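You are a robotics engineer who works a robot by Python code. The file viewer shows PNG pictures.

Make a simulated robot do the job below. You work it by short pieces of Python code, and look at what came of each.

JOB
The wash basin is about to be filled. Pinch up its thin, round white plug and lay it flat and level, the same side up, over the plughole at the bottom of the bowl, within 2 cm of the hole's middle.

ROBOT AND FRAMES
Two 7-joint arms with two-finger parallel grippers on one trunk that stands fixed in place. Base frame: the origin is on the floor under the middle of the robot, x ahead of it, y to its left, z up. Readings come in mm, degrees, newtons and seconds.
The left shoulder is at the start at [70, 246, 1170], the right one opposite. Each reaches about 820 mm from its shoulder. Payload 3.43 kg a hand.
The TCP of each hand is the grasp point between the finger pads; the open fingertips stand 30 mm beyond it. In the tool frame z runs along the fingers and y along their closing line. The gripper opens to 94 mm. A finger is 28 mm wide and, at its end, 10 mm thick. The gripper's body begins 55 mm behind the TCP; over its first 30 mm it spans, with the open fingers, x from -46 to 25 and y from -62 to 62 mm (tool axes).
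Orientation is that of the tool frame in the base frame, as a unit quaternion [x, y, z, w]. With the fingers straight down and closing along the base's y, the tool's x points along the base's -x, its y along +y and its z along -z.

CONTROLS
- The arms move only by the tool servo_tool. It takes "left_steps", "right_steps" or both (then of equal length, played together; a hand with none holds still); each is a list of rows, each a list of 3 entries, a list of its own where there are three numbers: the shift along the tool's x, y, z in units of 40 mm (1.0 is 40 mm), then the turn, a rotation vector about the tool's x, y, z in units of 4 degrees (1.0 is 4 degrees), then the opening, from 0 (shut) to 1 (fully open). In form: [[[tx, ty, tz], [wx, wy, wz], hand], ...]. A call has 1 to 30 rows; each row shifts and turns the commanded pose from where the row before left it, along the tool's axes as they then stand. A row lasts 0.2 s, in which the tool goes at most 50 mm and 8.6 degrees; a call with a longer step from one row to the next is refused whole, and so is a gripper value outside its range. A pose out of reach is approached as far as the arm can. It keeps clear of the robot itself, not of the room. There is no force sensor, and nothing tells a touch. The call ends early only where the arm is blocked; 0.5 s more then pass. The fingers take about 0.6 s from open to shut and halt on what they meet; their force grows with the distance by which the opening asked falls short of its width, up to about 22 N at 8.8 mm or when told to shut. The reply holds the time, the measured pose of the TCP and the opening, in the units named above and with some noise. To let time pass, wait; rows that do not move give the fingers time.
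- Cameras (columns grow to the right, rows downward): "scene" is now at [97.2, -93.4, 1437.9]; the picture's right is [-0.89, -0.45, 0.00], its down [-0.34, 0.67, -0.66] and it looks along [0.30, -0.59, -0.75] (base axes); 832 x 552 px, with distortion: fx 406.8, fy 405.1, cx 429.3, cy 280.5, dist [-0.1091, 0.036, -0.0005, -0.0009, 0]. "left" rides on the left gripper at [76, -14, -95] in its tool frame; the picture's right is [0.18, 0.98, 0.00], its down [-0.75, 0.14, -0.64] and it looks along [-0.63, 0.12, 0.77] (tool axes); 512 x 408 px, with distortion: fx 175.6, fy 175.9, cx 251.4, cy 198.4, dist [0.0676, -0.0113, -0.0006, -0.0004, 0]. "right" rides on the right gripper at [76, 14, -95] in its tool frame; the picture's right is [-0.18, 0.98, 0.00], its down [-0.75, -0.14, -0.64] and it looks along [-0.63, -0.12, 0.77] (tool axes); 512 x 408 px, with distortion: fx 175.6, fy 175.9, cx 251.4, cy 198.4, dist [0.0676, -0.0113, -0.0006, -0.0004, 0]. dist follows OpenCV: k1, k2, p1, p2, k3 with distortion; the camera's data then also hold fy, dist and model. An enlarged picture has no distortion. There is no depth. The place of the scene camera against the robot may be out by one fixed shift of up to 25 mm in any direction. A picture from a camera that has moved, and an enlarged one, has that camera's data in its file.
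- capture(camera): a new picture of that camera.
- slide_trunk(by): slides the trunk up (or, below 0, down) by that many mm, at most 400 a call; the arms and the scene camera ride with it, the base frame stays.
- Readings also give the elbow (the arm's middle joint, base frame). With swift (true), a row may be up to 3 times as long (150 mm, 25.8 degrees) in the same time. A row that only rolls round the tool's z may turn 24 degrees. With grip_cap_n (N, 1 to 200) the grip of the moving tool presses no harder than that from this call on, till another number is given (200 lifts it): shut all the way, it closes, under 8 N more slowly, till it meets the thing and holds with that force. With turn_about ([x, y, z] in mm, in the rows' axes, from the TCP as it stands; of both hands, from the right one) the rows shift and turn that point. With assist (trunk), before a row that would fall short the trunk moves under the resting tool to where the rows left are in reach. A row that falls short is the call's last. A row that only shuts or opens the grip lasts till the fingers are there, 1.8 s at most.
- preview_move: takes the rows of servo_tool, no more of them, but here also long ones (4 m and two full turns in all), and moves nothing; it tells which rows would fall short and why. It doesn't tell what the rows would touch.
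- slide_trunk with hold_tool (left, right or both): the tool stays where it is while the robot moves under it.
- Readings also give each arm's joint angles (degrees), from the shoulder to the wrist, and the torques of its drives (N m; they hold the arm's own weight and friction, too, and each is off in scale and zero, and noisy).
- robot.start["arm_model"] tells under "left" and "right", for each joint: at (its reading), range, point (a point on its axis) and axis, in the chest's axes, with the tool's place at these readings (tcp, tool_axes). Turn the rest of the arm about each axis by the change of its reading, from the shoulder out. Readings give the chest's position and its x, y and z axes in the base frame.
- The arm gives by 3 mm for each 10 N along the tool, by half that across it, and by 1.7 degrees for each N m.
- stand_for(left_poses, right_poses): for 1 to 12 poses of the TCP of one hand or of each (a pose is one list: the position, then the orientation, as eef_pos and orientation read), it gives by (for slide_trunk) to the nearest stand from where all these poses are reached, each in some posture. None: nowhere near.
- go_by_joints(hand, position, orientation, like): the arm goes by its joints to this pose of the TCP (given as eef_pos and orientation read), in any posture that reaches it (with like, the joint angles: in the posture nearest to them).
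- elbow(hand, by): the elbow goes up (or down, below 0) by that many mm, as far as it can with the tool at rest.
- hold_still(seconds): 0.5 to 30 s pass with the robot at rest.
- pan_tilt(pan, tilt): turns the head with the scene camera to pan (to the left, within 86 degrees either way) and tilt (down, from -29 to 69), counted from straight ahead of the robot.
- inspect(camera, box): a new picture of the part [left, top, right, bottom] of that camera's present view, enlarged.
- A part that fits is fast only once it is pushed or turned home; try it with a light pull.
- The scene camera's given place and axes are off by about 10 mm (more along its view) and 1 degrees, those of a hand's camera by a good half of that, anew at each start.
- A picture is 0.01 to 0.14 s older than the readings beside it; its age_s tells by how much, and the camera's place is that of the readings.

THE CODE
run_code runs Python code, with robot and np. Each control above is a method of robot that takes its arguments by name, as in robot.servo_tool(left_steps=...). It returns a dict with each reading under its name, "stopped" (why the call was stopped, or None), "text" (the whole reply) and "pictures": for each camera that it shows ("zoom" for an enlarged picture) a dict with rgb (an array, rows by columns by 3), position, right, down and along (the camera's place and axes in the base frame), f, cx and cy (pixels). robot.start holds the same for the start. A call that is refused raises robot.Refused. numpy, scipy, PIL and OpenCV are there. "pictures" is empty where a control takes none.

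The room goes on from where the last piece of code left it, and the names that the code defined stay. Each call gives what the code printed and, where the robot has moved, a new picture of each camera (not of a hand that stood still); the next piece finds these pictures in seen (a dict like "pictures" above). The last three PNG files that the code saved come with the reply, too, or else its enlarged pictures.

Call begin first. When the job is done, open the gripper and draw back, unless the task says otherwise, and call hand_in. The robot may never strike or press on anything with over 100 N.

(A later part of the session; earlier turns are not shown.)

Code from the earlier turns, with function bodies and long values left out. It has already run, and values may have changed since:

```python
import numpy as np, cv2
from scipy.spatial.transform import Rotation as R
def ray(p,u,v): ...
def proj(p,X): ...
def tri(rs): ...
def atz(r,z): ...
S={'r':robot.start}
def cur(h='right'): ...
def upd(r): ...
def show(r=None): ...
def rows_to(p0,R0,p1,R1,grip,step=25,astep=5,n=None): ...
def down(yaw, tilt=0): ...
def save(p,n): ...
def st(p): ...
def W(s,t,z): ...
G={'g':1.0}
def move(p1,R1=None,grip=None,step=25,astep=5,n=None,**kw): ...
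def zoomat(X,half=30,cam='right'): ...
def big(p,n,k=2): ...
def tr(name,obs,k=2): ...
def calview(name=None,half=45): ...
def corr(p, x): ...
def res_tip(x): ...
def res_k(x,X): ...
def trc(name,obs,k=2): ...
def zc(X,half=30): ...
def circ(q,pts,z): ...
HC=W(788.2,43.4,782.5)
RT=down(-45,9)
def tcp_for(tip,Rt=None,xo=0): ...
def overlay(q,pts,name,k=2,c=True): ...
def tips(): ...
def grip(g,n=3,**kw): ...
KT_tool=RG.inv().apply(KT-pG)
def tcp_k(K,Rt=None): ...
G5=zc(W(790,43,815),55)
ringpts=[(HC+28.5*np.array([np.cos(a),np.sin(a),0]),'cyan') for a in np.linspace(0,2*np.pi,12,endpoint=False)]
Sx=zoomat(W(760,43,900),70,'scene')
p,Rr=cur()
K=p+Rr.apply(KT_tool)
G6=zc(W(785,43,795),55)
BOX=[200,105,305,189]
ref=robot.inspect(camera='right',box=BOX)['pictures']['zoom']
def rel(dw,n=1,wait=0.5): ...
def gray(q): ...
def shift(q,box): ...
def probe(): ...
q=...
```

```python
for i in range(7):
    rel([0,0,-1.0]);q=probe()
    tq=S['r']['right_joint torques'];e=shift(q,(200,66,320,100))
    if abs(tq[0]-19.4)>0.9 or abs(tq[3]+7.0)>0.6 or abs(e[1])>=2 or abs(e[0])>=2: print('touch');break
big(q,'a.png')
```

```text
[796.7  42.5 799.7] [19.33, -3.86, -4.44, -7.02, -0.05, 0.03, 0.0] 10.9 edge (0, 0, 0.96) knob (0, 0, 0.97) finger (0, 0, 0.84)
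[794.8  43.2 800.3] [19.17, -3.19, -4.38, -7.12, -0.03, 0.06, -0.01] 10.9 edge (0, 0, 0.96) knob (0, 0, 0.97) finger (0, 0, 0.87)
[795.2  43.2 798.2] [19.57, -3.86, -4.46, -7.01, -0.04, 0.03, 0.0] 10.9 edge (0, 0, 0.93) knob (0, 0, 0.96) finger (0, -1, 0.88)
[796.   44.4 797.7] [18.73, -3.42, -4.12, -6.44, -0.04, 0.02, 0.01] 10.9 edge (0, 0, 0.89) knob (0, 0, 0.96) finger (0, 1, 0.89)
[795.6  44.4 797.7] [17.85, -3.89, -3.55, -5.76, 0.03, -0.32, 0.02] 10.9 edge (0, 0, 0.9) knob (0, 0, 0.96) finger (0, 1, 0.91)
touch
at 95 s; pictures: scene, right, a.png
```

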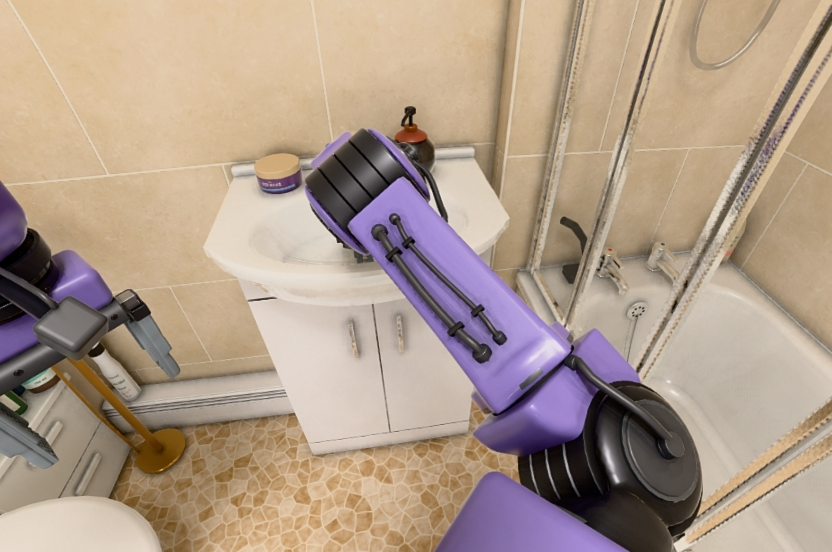

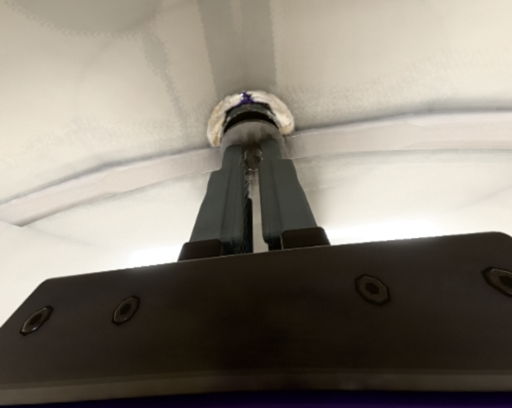

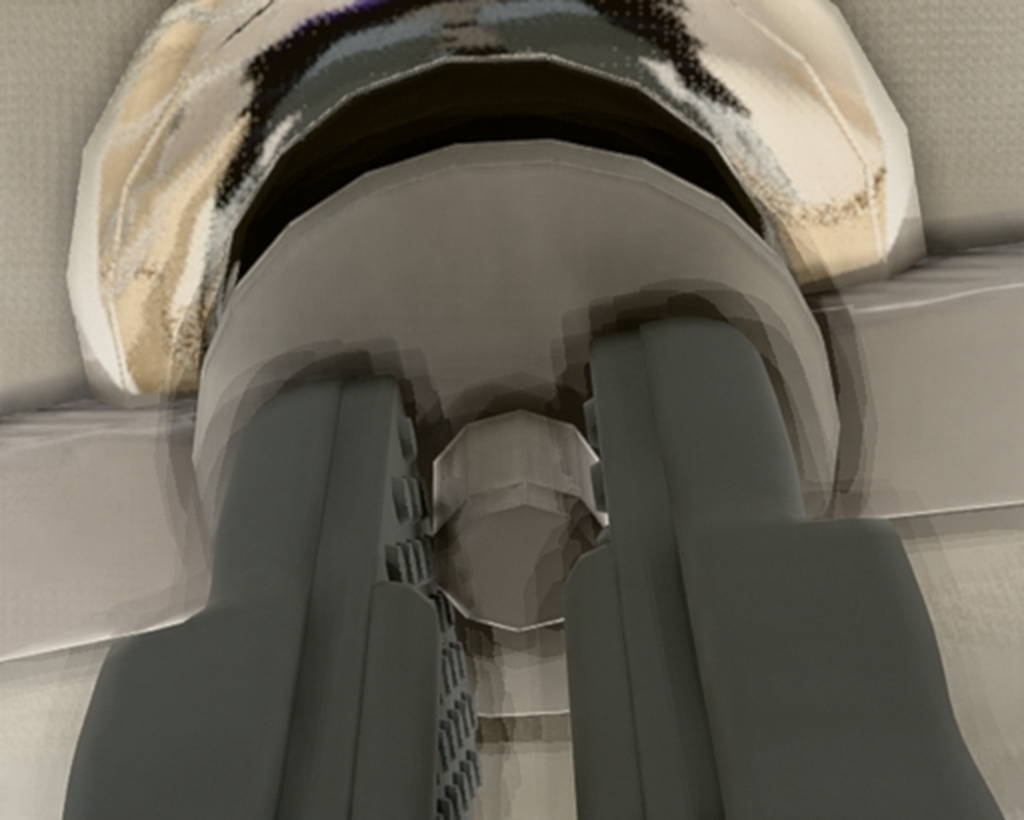

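```python
def fk(q):
    m=robot.start['arm_model']['right'];pts=np.array(m['point'],float);ax=np.array(m['axis'],float);tcp=np.array(m['tcp'],float)
    for i in range(7):
        Ri=R.from_rotvec(ax[i]/np.linalg.norm(ax[i])*np.radians(q[i]-m['at'][i]));o=pts[i].copy()
        pts[i+1:]=Ri.apply(pts[i+1:]-o)+o if i<6 else pts[i+1:]
        if i<6: ax[i+1:]=Ri.apply(ax[i+1:])
        tcp=Ri.apply(tcp-o)+o
    c=np.array(S['r']['chest position']);return pts+c,ax,tcp+c
TQ0=np.array([19.4,-3.8,-4.43,-7.0,-0.04,0.03,0.005])
def force(tq,tq0,Xt):
    pts,ax,tcp=fk(S['r']['right_joint angles']);p,Rr=cur();X=tcp+Rr.apply(Xt)
    J=np.array([np.cross(a,(X-o)/1000) for a,o in zip(ax,pts)])
    w=1/np.array([.15,.25,.05,.06,.015,.02,.015])
    F=np.linalg.lstsq(J*w[:,None],-(np.array(tq)-tq0)*w,rcond=None)[0]
    return F,(J@F+(np.array(tq)-tq0))*w
for Xt in ([0,0,41],[90,14,-95],[-46,0,-100]):
    F,e=force(S['r']['right_joint torques'],TQ0,Xt);print(Xt,st(F),np.round(e,1))
def kpos(n=3):
    out=[]
    for i in range(n):
        upd(robot.hold_still(seconds=0.5));p,Rr=cur();out.append(p+Rr.apply(KT_tool))
    return np.mean(out,0)
def feel(nmax=10,thr=1.8):
    rel([0,0,-1.0]);tq0=np.array(S['r']['right_joint torques'])
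    for i in range(nmax):
        rel([0,0,-1.0]);F,e=force(S['r']['right_joint torques'],tq0,[0,0,41]);p,Rr=cur()
        print('  ',st(p+Rr.apply(KT_tool)),'F',st(F))
        if F[2]>thr: return True
    return False
rel([0,0,7.],2);rel(W(-7.3,0,0),2);print(feel(12))
q=probe();big(q,'a.png')
```

```text
[0, 0, 41] [ 1.5 -0.3  2.8] [ 0.9 -0.8 -1.   1.6  1.   0.3  1. ]
[90, 14, -95] [ 4.8 -0.5  1.8] [-2.2  2.2 -3.8  2.5  3.1 -1.4  2.3]
[-46, 0, -100] [ 3.4 -0.1  2.3] [-0.2  0.2 -0.9  0.3  3.9 -0.4  1.3]
   [788.2  43.3 799.6] F [-0.1 -0.2  0.1]
   [788.2  43.3 799.7] F [-0.1 -0.1  0.3]
   [788.4  42.5 798.7] F [ 0.  -0.1 -0. ]
   [787.4  44.  798.6] F [-0.1 -0.1  0.2]
   [787.5  44.  798.1] F [-0.1 -0.2  2.5]
True
[787.5  44.  798.1] [18.25, -3.31, -4.01, -6.2, -0.02, -0.02, 0.01] 10.9 edge (0, 0, 0.76) knob (0, 0, 0.83) finger (1, 2, 0.94)
at 104 s; pictures: scene, right, a.png
```

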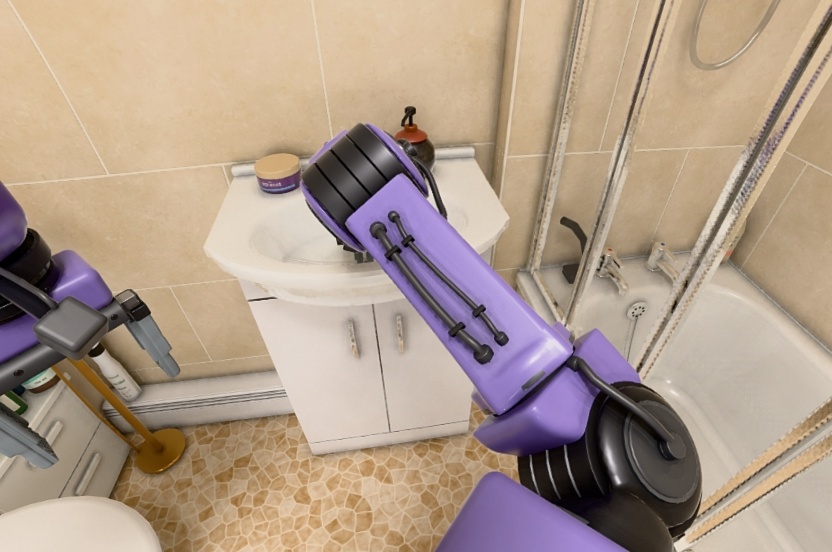

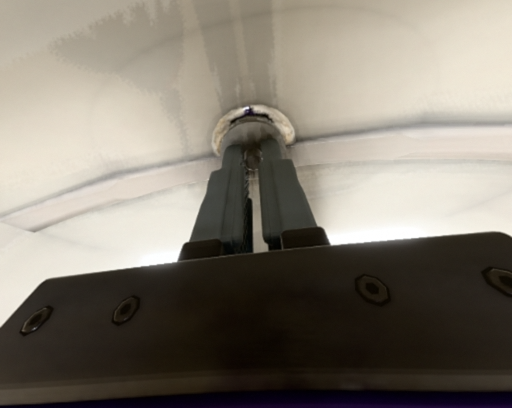

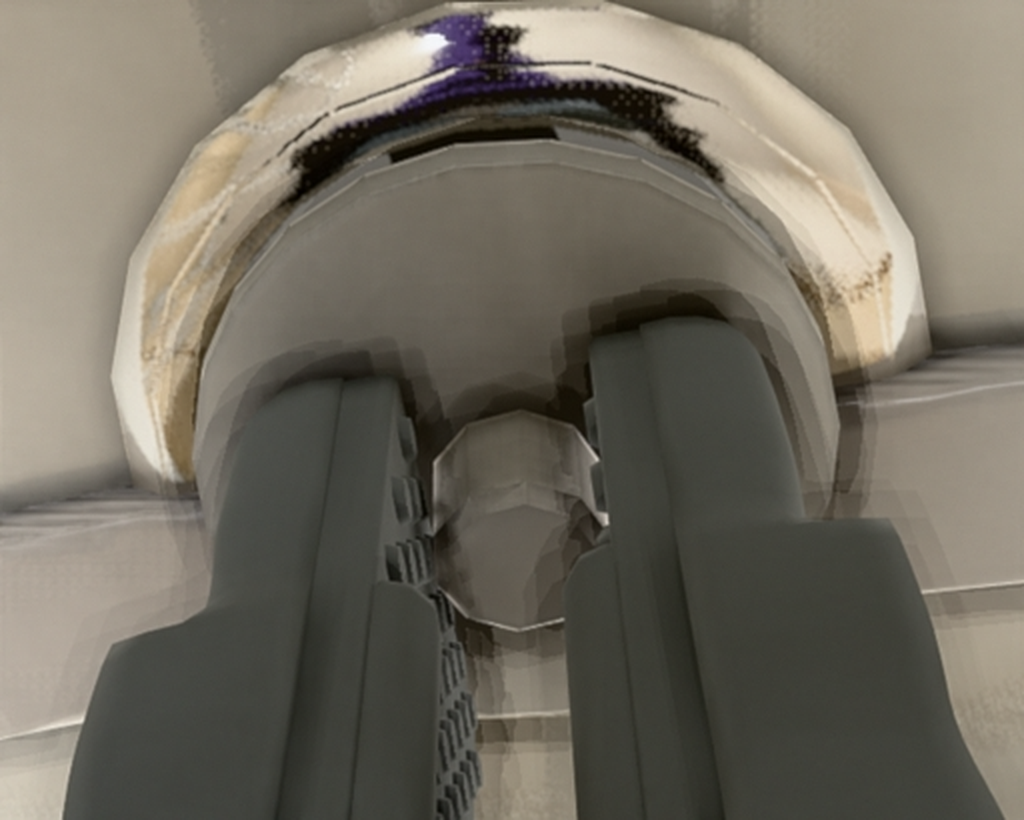

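```python
rel([0,0,9.],2);rel(W(-22,0,0),4);print(feel(16,1.5))
q=probe();big(q,'a.png')
rel([0,0,7.],2);show()
```

```text
[766.3  42.7 804.3] F [-0.1 -0.1  0. ]
   [765.   43.7 802.7] F [ 0.1 -0.1 -0.2]
   [765.6  42.7 803.8] F [-0.1 -0.   0.1]
   [765.2  43.7 801. ] F [-0.1 -0.1 -0. ]
   [765.   43.4 799.8] F [-0.  -0.  -0.1]
   [765.   43.4 799.8] F [-0.1 -0.1 -0. ]
   [765.4  43.  798.7] F [-0.  -0.1  0.4]
   [765.1  43.  798.7] F [ 2.  -0.2  2.8]
True
[765.1  43.  798.7] [17.3, -4.05, -3.68, -5.22, -0.01, -0.41, 0.02] 10.9 edge (0, 0, 0.81) knob (0, 0, 0.91) finger (0, 0, 0.93)
stopped None
clock 117.8
right_eef_pos [569.8, -511.6, 828.5]
right_orientation [0.379, 0.922, -0.029, 0.072]
right_grip_width 10.9
right_joint angles [120.7, 3.9, -39.3, 72.9, 53.2, -59.2, 13.9]
right_joint torques [18.57, -3.82, -4.76, -6.72, -0.03, 0.09, -0.01]
right_elbow [328.6, -287.3, 1163.1]
chest position [-0.9, 1.5, 1039.2]
at 118 s; pictures: scene, right, a.png
```

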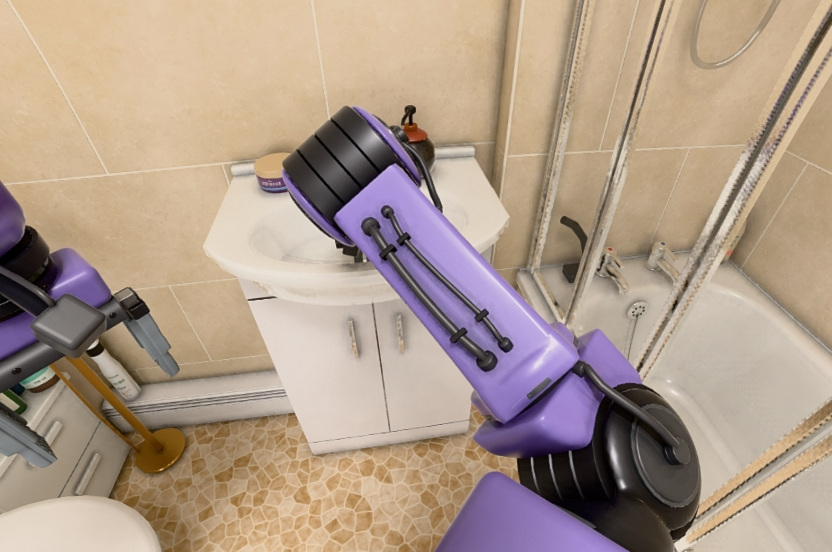

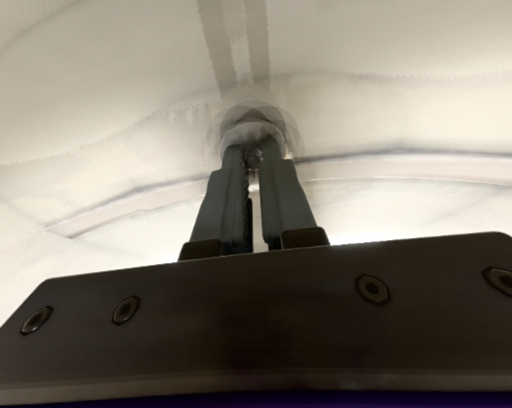

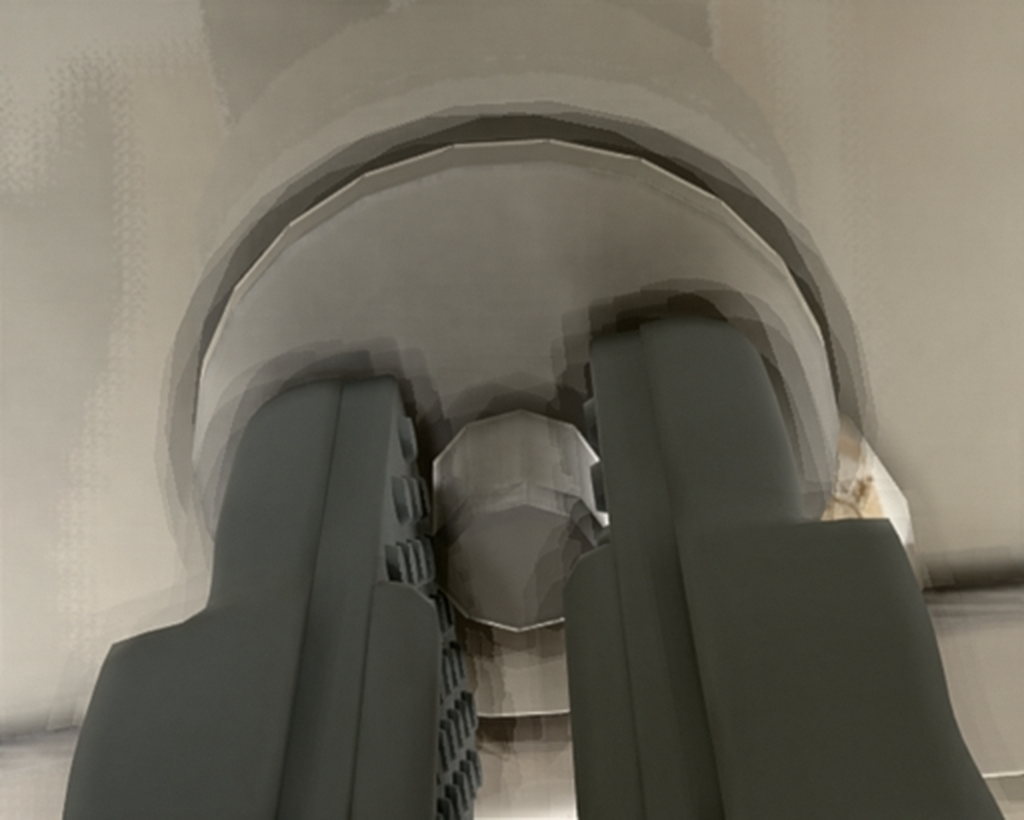

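```python
rel([0,0,2.])
K=kpos(2);print(st(K))
d=HC-K;d[2]=0;rel(d,5);K=kpos(2);print(st(K))
d=HC-K;d[2]=0
rel(d+np.array([0,0,802.5-K[2]]),2);print(st(kpos(1)))
ok=feel(9,1.2);print(ok)
q=probe();big(q,'a.png')
if ok:
    for g in (14,18,24): grip(g/94,2)
    upd(robot.hold_still(seconds=0.8))
    q=probe();big(q,'b.png')
```

```text
[764.7  43.6 807.1]
[789.1  41.7 806. ]
[788.4  44.7 802.7]
   [787.2  44.4 800.4] F [ 0.2 -0.1 -0.2]
   [786.5  45.2 799.5] F [ 0.1 -0.1 -0.1]
   [787.   45.1 799. ] F [ 0.2  0.  -0.2]
   [787.9  44.7 798.1] F [ 0.1  0.  -0.2]
   [787.9  44.8 798.1] F [-0.2  0.   0.6]
   [787.9  44.8 798. ] F [-0.1 -0.   2.7]
True
[787.9  44.8 798. ] [17.8, -3.09, -4.03, -6.17, -0.03, -0.03, 0.01] 10.9 edge (6, -1, 0.81) knob (0, 0, 0.77) finger (1, 2, 0.94)
grip 13.7 None
grip 17.8 None
grip 23.8 None
[787.6  44.5 797.8] [17.91, -3.46, -3.83, -6.23, 0.03, -0.05, 0.0] 23.8 edge (11, 3, 0.79) knob (5, 4, 0.67) finger (25, -17, 0.81)
at 135 s; pictures: scene, right, a.png, b.png
```

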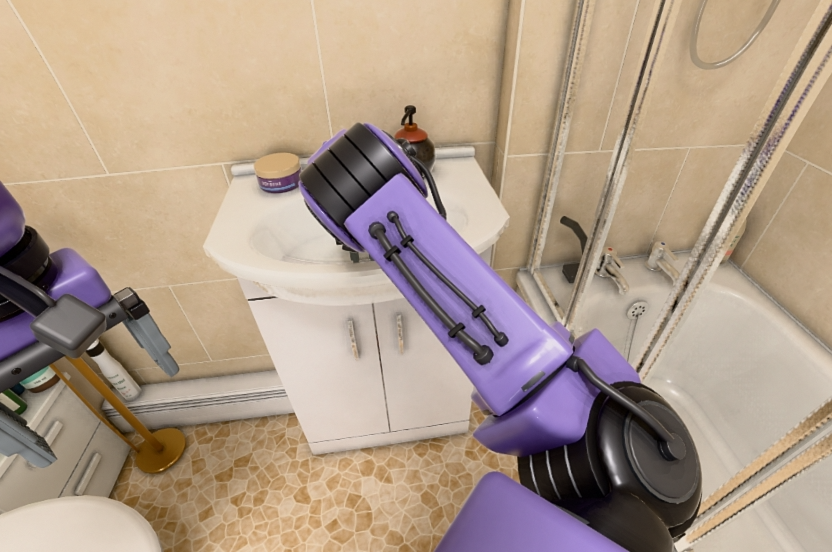

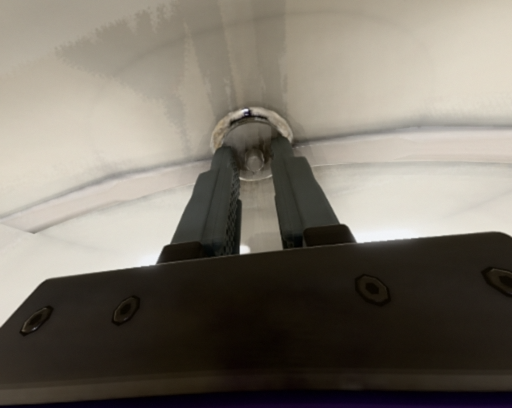

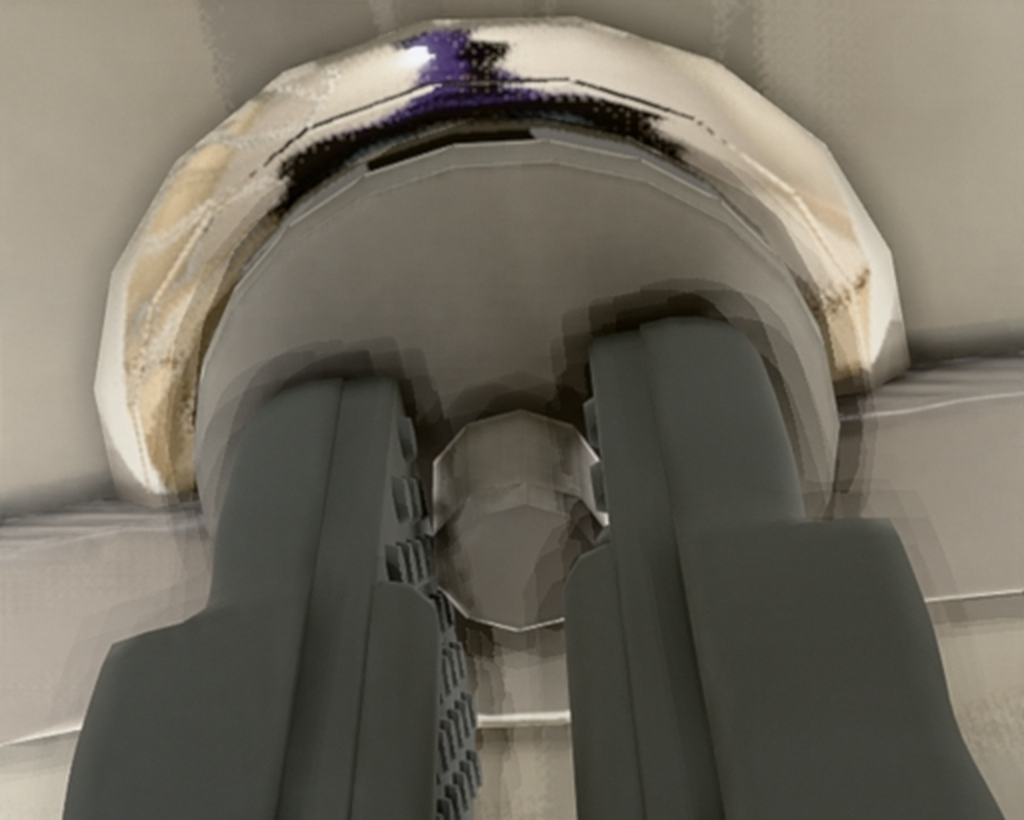

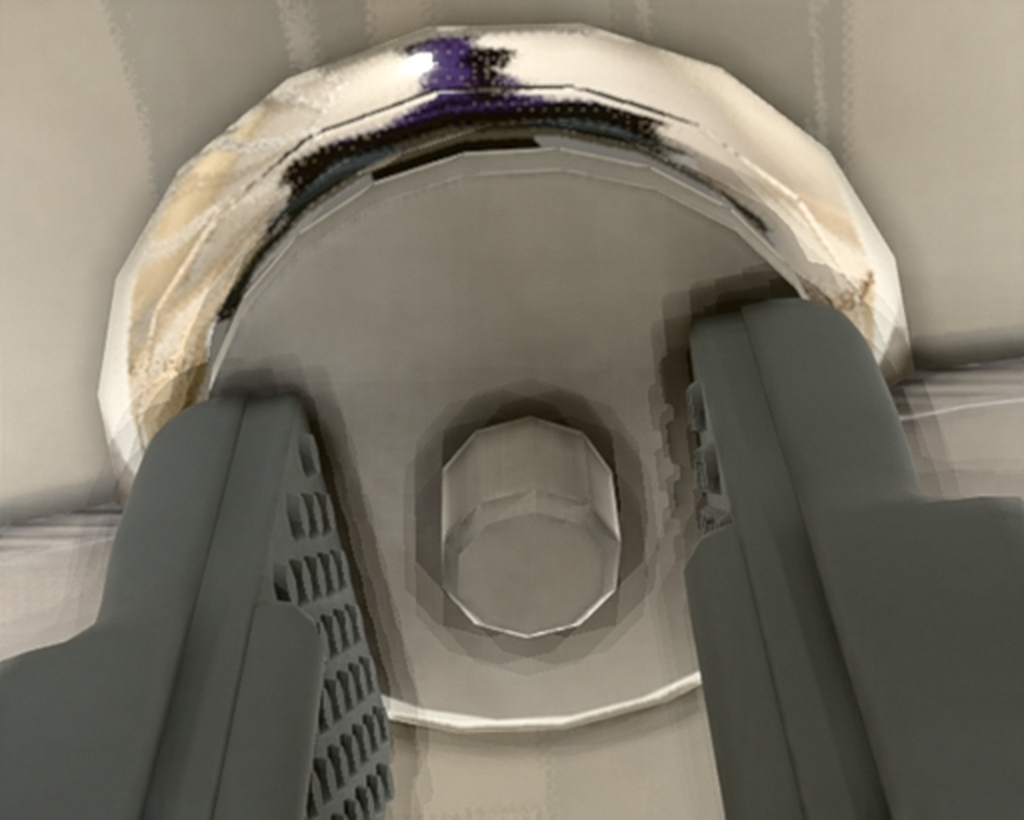

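```python
rel([0,0,6.],3);probe()
rel([0,0,30.],5)
M1=zc(W(788,43,790),45);big(M1,'a.png')
move(tcp_k(W(770,43,900)),RT,step=12)
move(tcp_k(W(760,43,960)),RT,step=12);grip(1.0,3);upd(robot.hold_still(seconds=0.7))
M2=zc(W(788,43,790),34);big(M2,'b.png')
move(tcp_k(W(690,43,960)),RT,step=15);upd(robot.hold_still(seconds=0.7))
M3=zc(W(788,43,790),34);big(M3,'c.png')
```

```text
[787.   44.9 801.3] [18.98, -3.72, -4.45, -6.92, -0.04, 0.03, 0.0] 23.6 edge (3, -18, 0.84) knob (0, -20, 0.74) finger (25, -14, 0.81)
at [ 571.2 -512.2  924.7] st [766.1  41.7 924.7] err [-1.8  1.9  0. ] ang 0.5 grip 23.6 elbow [ 411.7   19.4 1207. ]
at [ 566.7 -507.9  986.3] st [759.8  41.6 986.3] err [ 0.8 -0.9  1.6] ang 0.08 grip 23.6 elbow [ 402.8   12.  1229. ]
grip 93.7 None
at [ 517.5 -459.   982.6] st [690.5  41.4 982.6] err [ 1.1 -1.5 -2.1] ang 0.08 grip 93.7 elbow [ 334.2   27.6 1261.5]
at 147 s; pictures: scene, right, a.png, b.png, c.png
```

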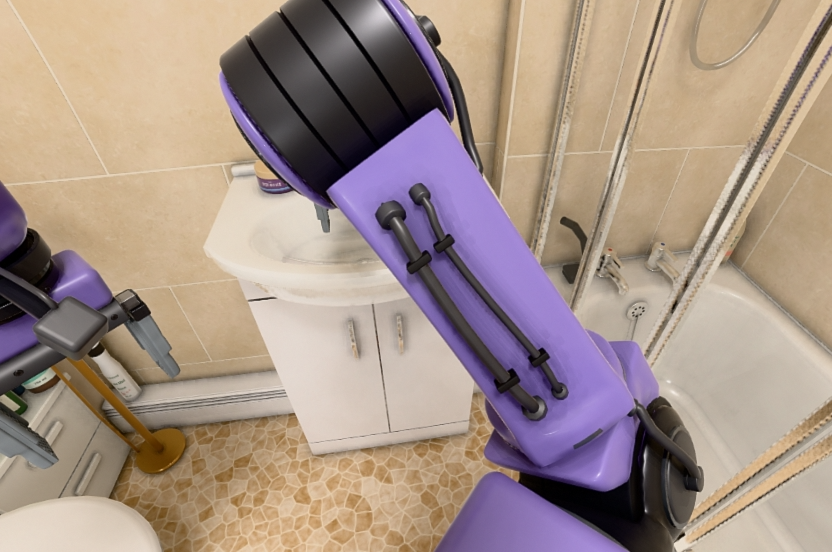

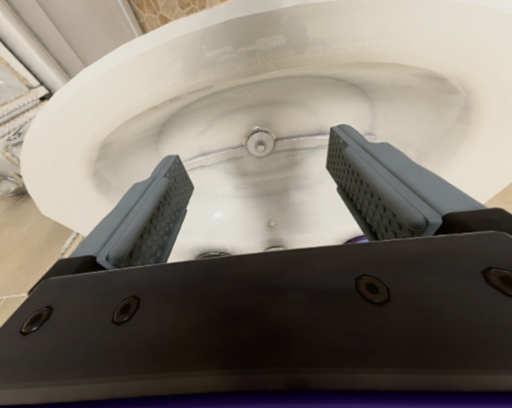

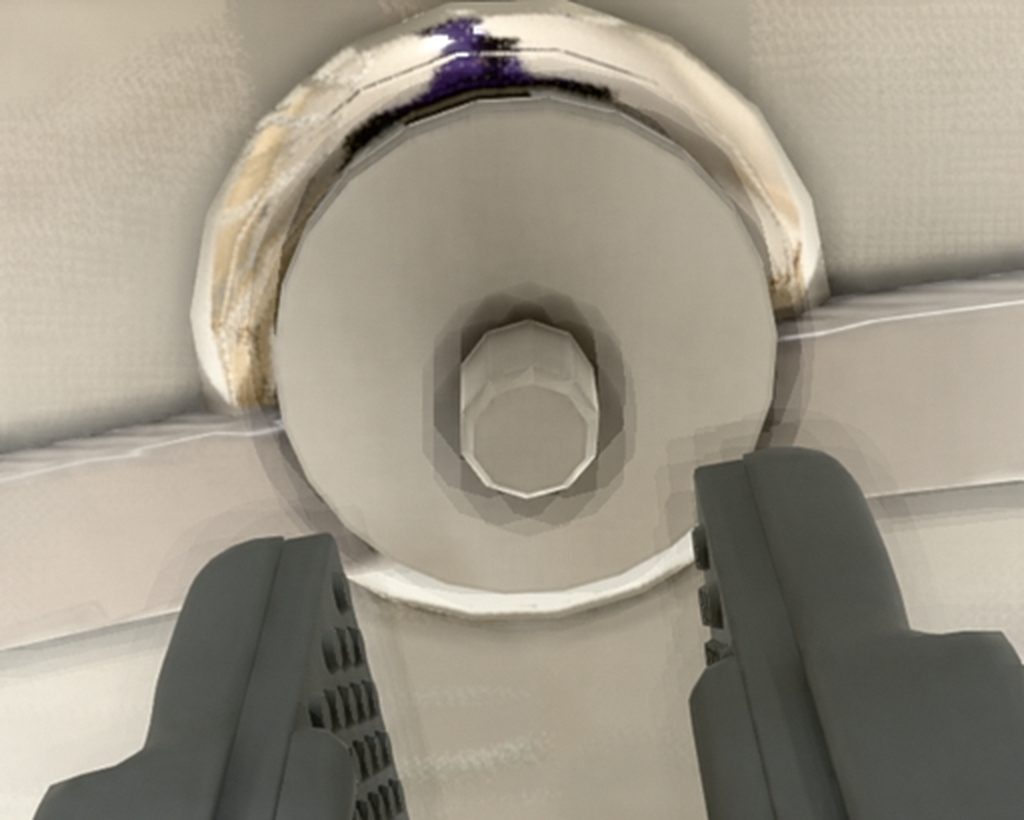

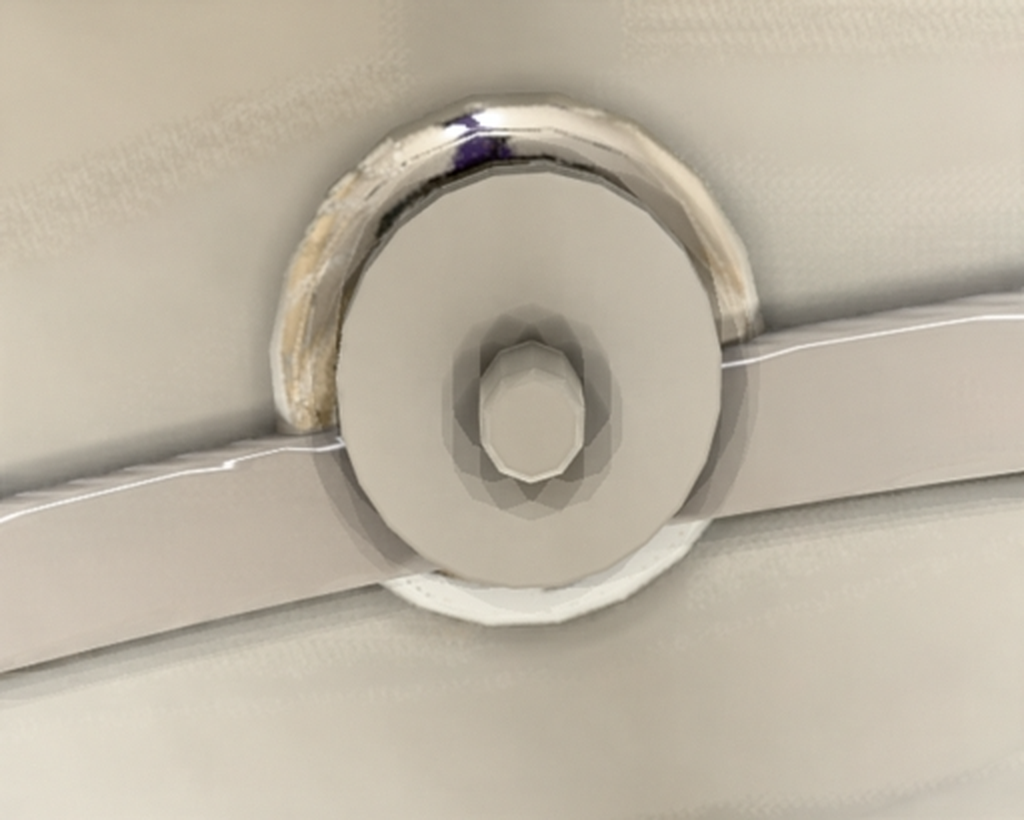

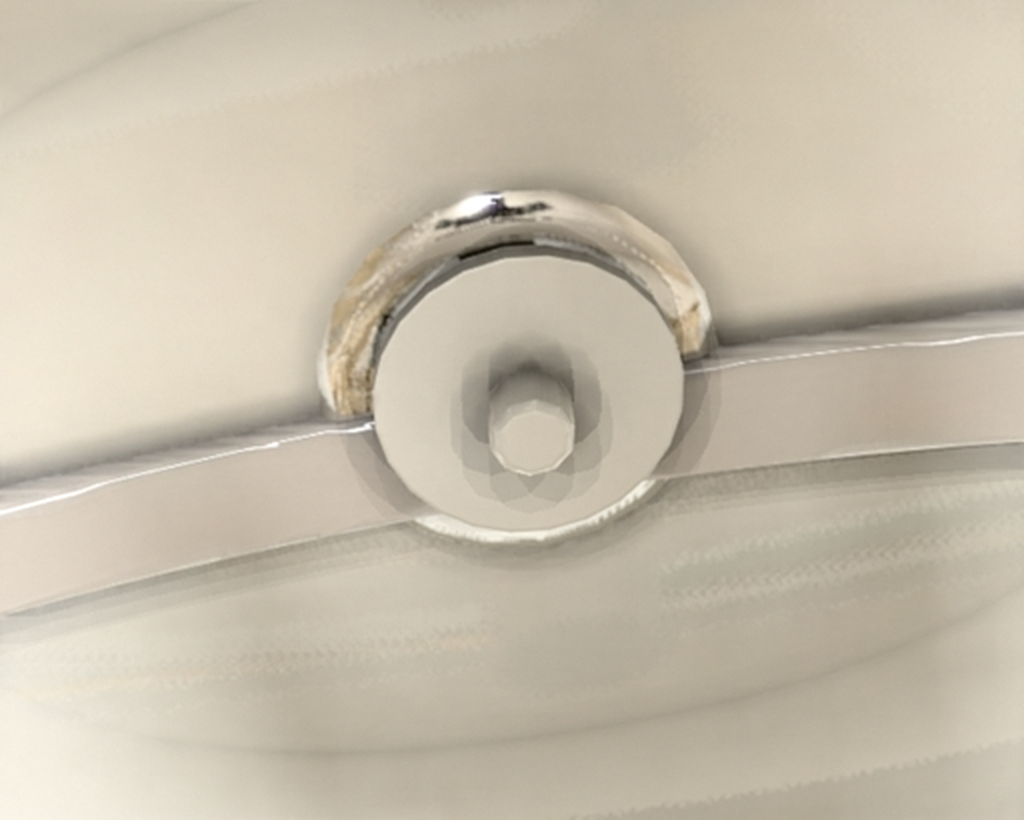

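```python
K=trc('knob top',[(M1,529,438),(M2,532,424),(M3,531,441)])
a=trc('disc near',[(M1,527,105),(M2,530,170),(M3,529,256)])
b=trc('disc far',[(M1,527,592),(M2,530,587),(M3,529,531)])
c=trc('disc left',[(M1,276,350),(M2,338,380),(M3,374,395)])
d=trc('disc right',[(M1,777,350),(M2,722,380),(M3,685,395)])
print('offset from hole mm',np.linalg.norm((K-HC)[:2]),'tilt deg',np.degrees(np.arctan2(a[2]-b[2],44)),np.degrees(np.arctan2(c[2]-d[2],44)))
move(W(620,-20,1060),RT,step=20)
r=upd(robot.slide_trunk(by=130))
move(W(600,-90,1190),down(-20),step=20);upd(robot.hold_still(seconds=1.5))
z=robot.inspect(camera='scene',box=[215,140,515,350])['pictures']['zoom'];save(z,'a.png')
z=zc(W(788,43,790),45);big(z,'b.png');show()
```

```text
knob top [ 587.4 -523.8  801.2] st [785.8  45.  801.2] [0.5, 0.2, 0.2]
disc near [ 575.  -506.4  791.4] st [764.7  48.5 791.4] [0.5, 0.4, 0.2]
disc far [ 601.  -542.   789.7] st [808.2  41.7 789.7] [0.7, 0.3, 0.8]
disc left [ 569.2 -534.6  791. ] st [780.5  24.4 791. ] [1.1, 0.6, 0.6]
disc right [ 604.8 -510.7  790.7] st [788.7  66.6 790.7] [1.4, 0.5, 1.0]
offset from hole mm 2.859579207878817 tilt deg 2.179386653775231 0.4381966838300468
at [ 423.1 -450.5 1060. ] st [ 617.7  -19.4 1060. ] err [-1.2  2.   0. ] ang 0.42 grip 93.7 elbow [ 2.5530e+02 -7.0000e-01  1.3017e+03]
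at [ 360.1 -489.4 1190.2] st [ 600.7  -91.4 1190.2] err [-0.5 -1.5  0.2] ang 0.51 grip 93.7 elbow [ 273.2  -39.5 1446.2]
stopped None
clock 153.9
right_eef_pos [359.9, -489.2, 1190.3]
right_orientation [0.175, 0.985, -0.002, 0.002]
right_grip_width 93.7
right_joint angles [164.5, -9.5, -52.0, 104.3, 44.4, -87.7, -9.8]
right_joint torques [10.14, -5.06, -3.12, -8.12, -0.03, -0.09, 0.0]
right_elbow [167.0, -222.3, 1444.7]
chest position [0.5, 0.5, 1170.3]
at 154 s; pictures: scene, right, left, a.png, b.png
```

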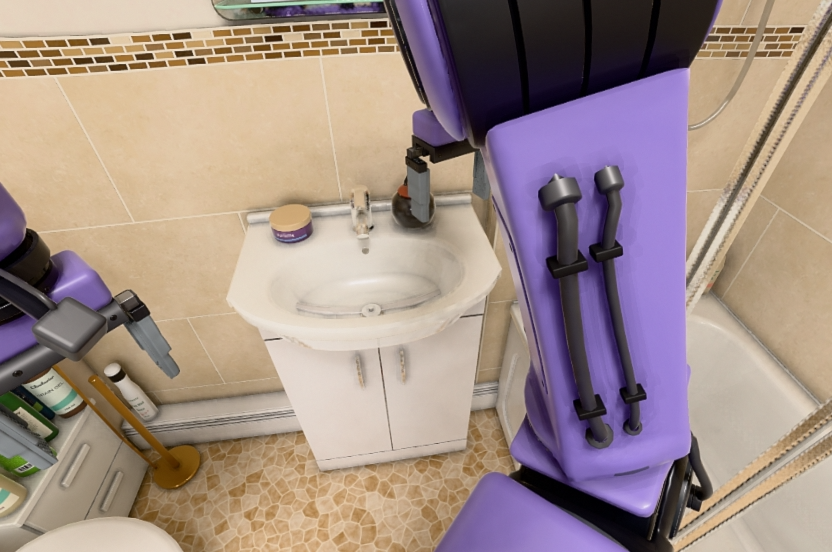

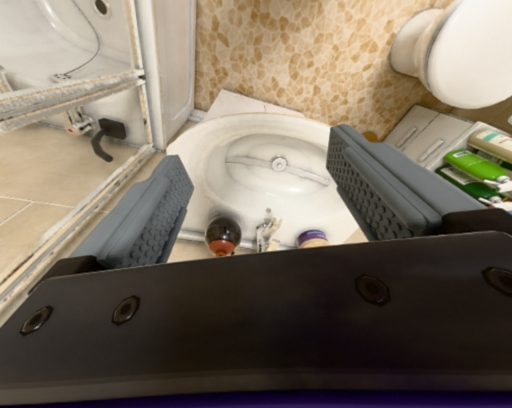

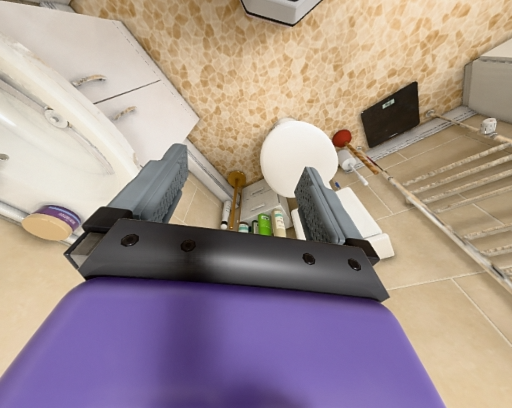

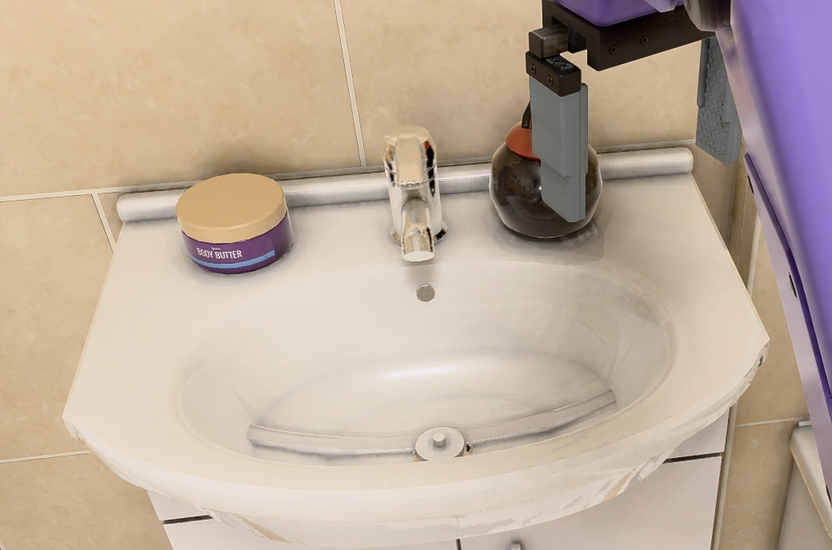

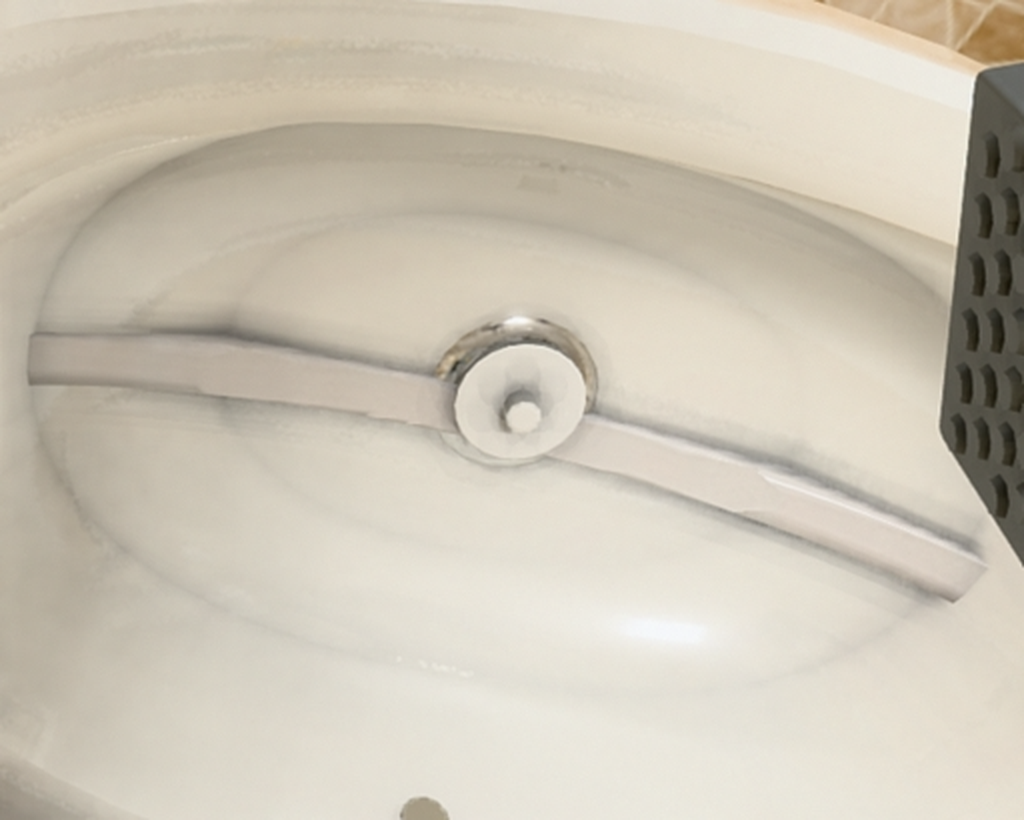

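Request:
hand_in()

```text
Handed in.
```

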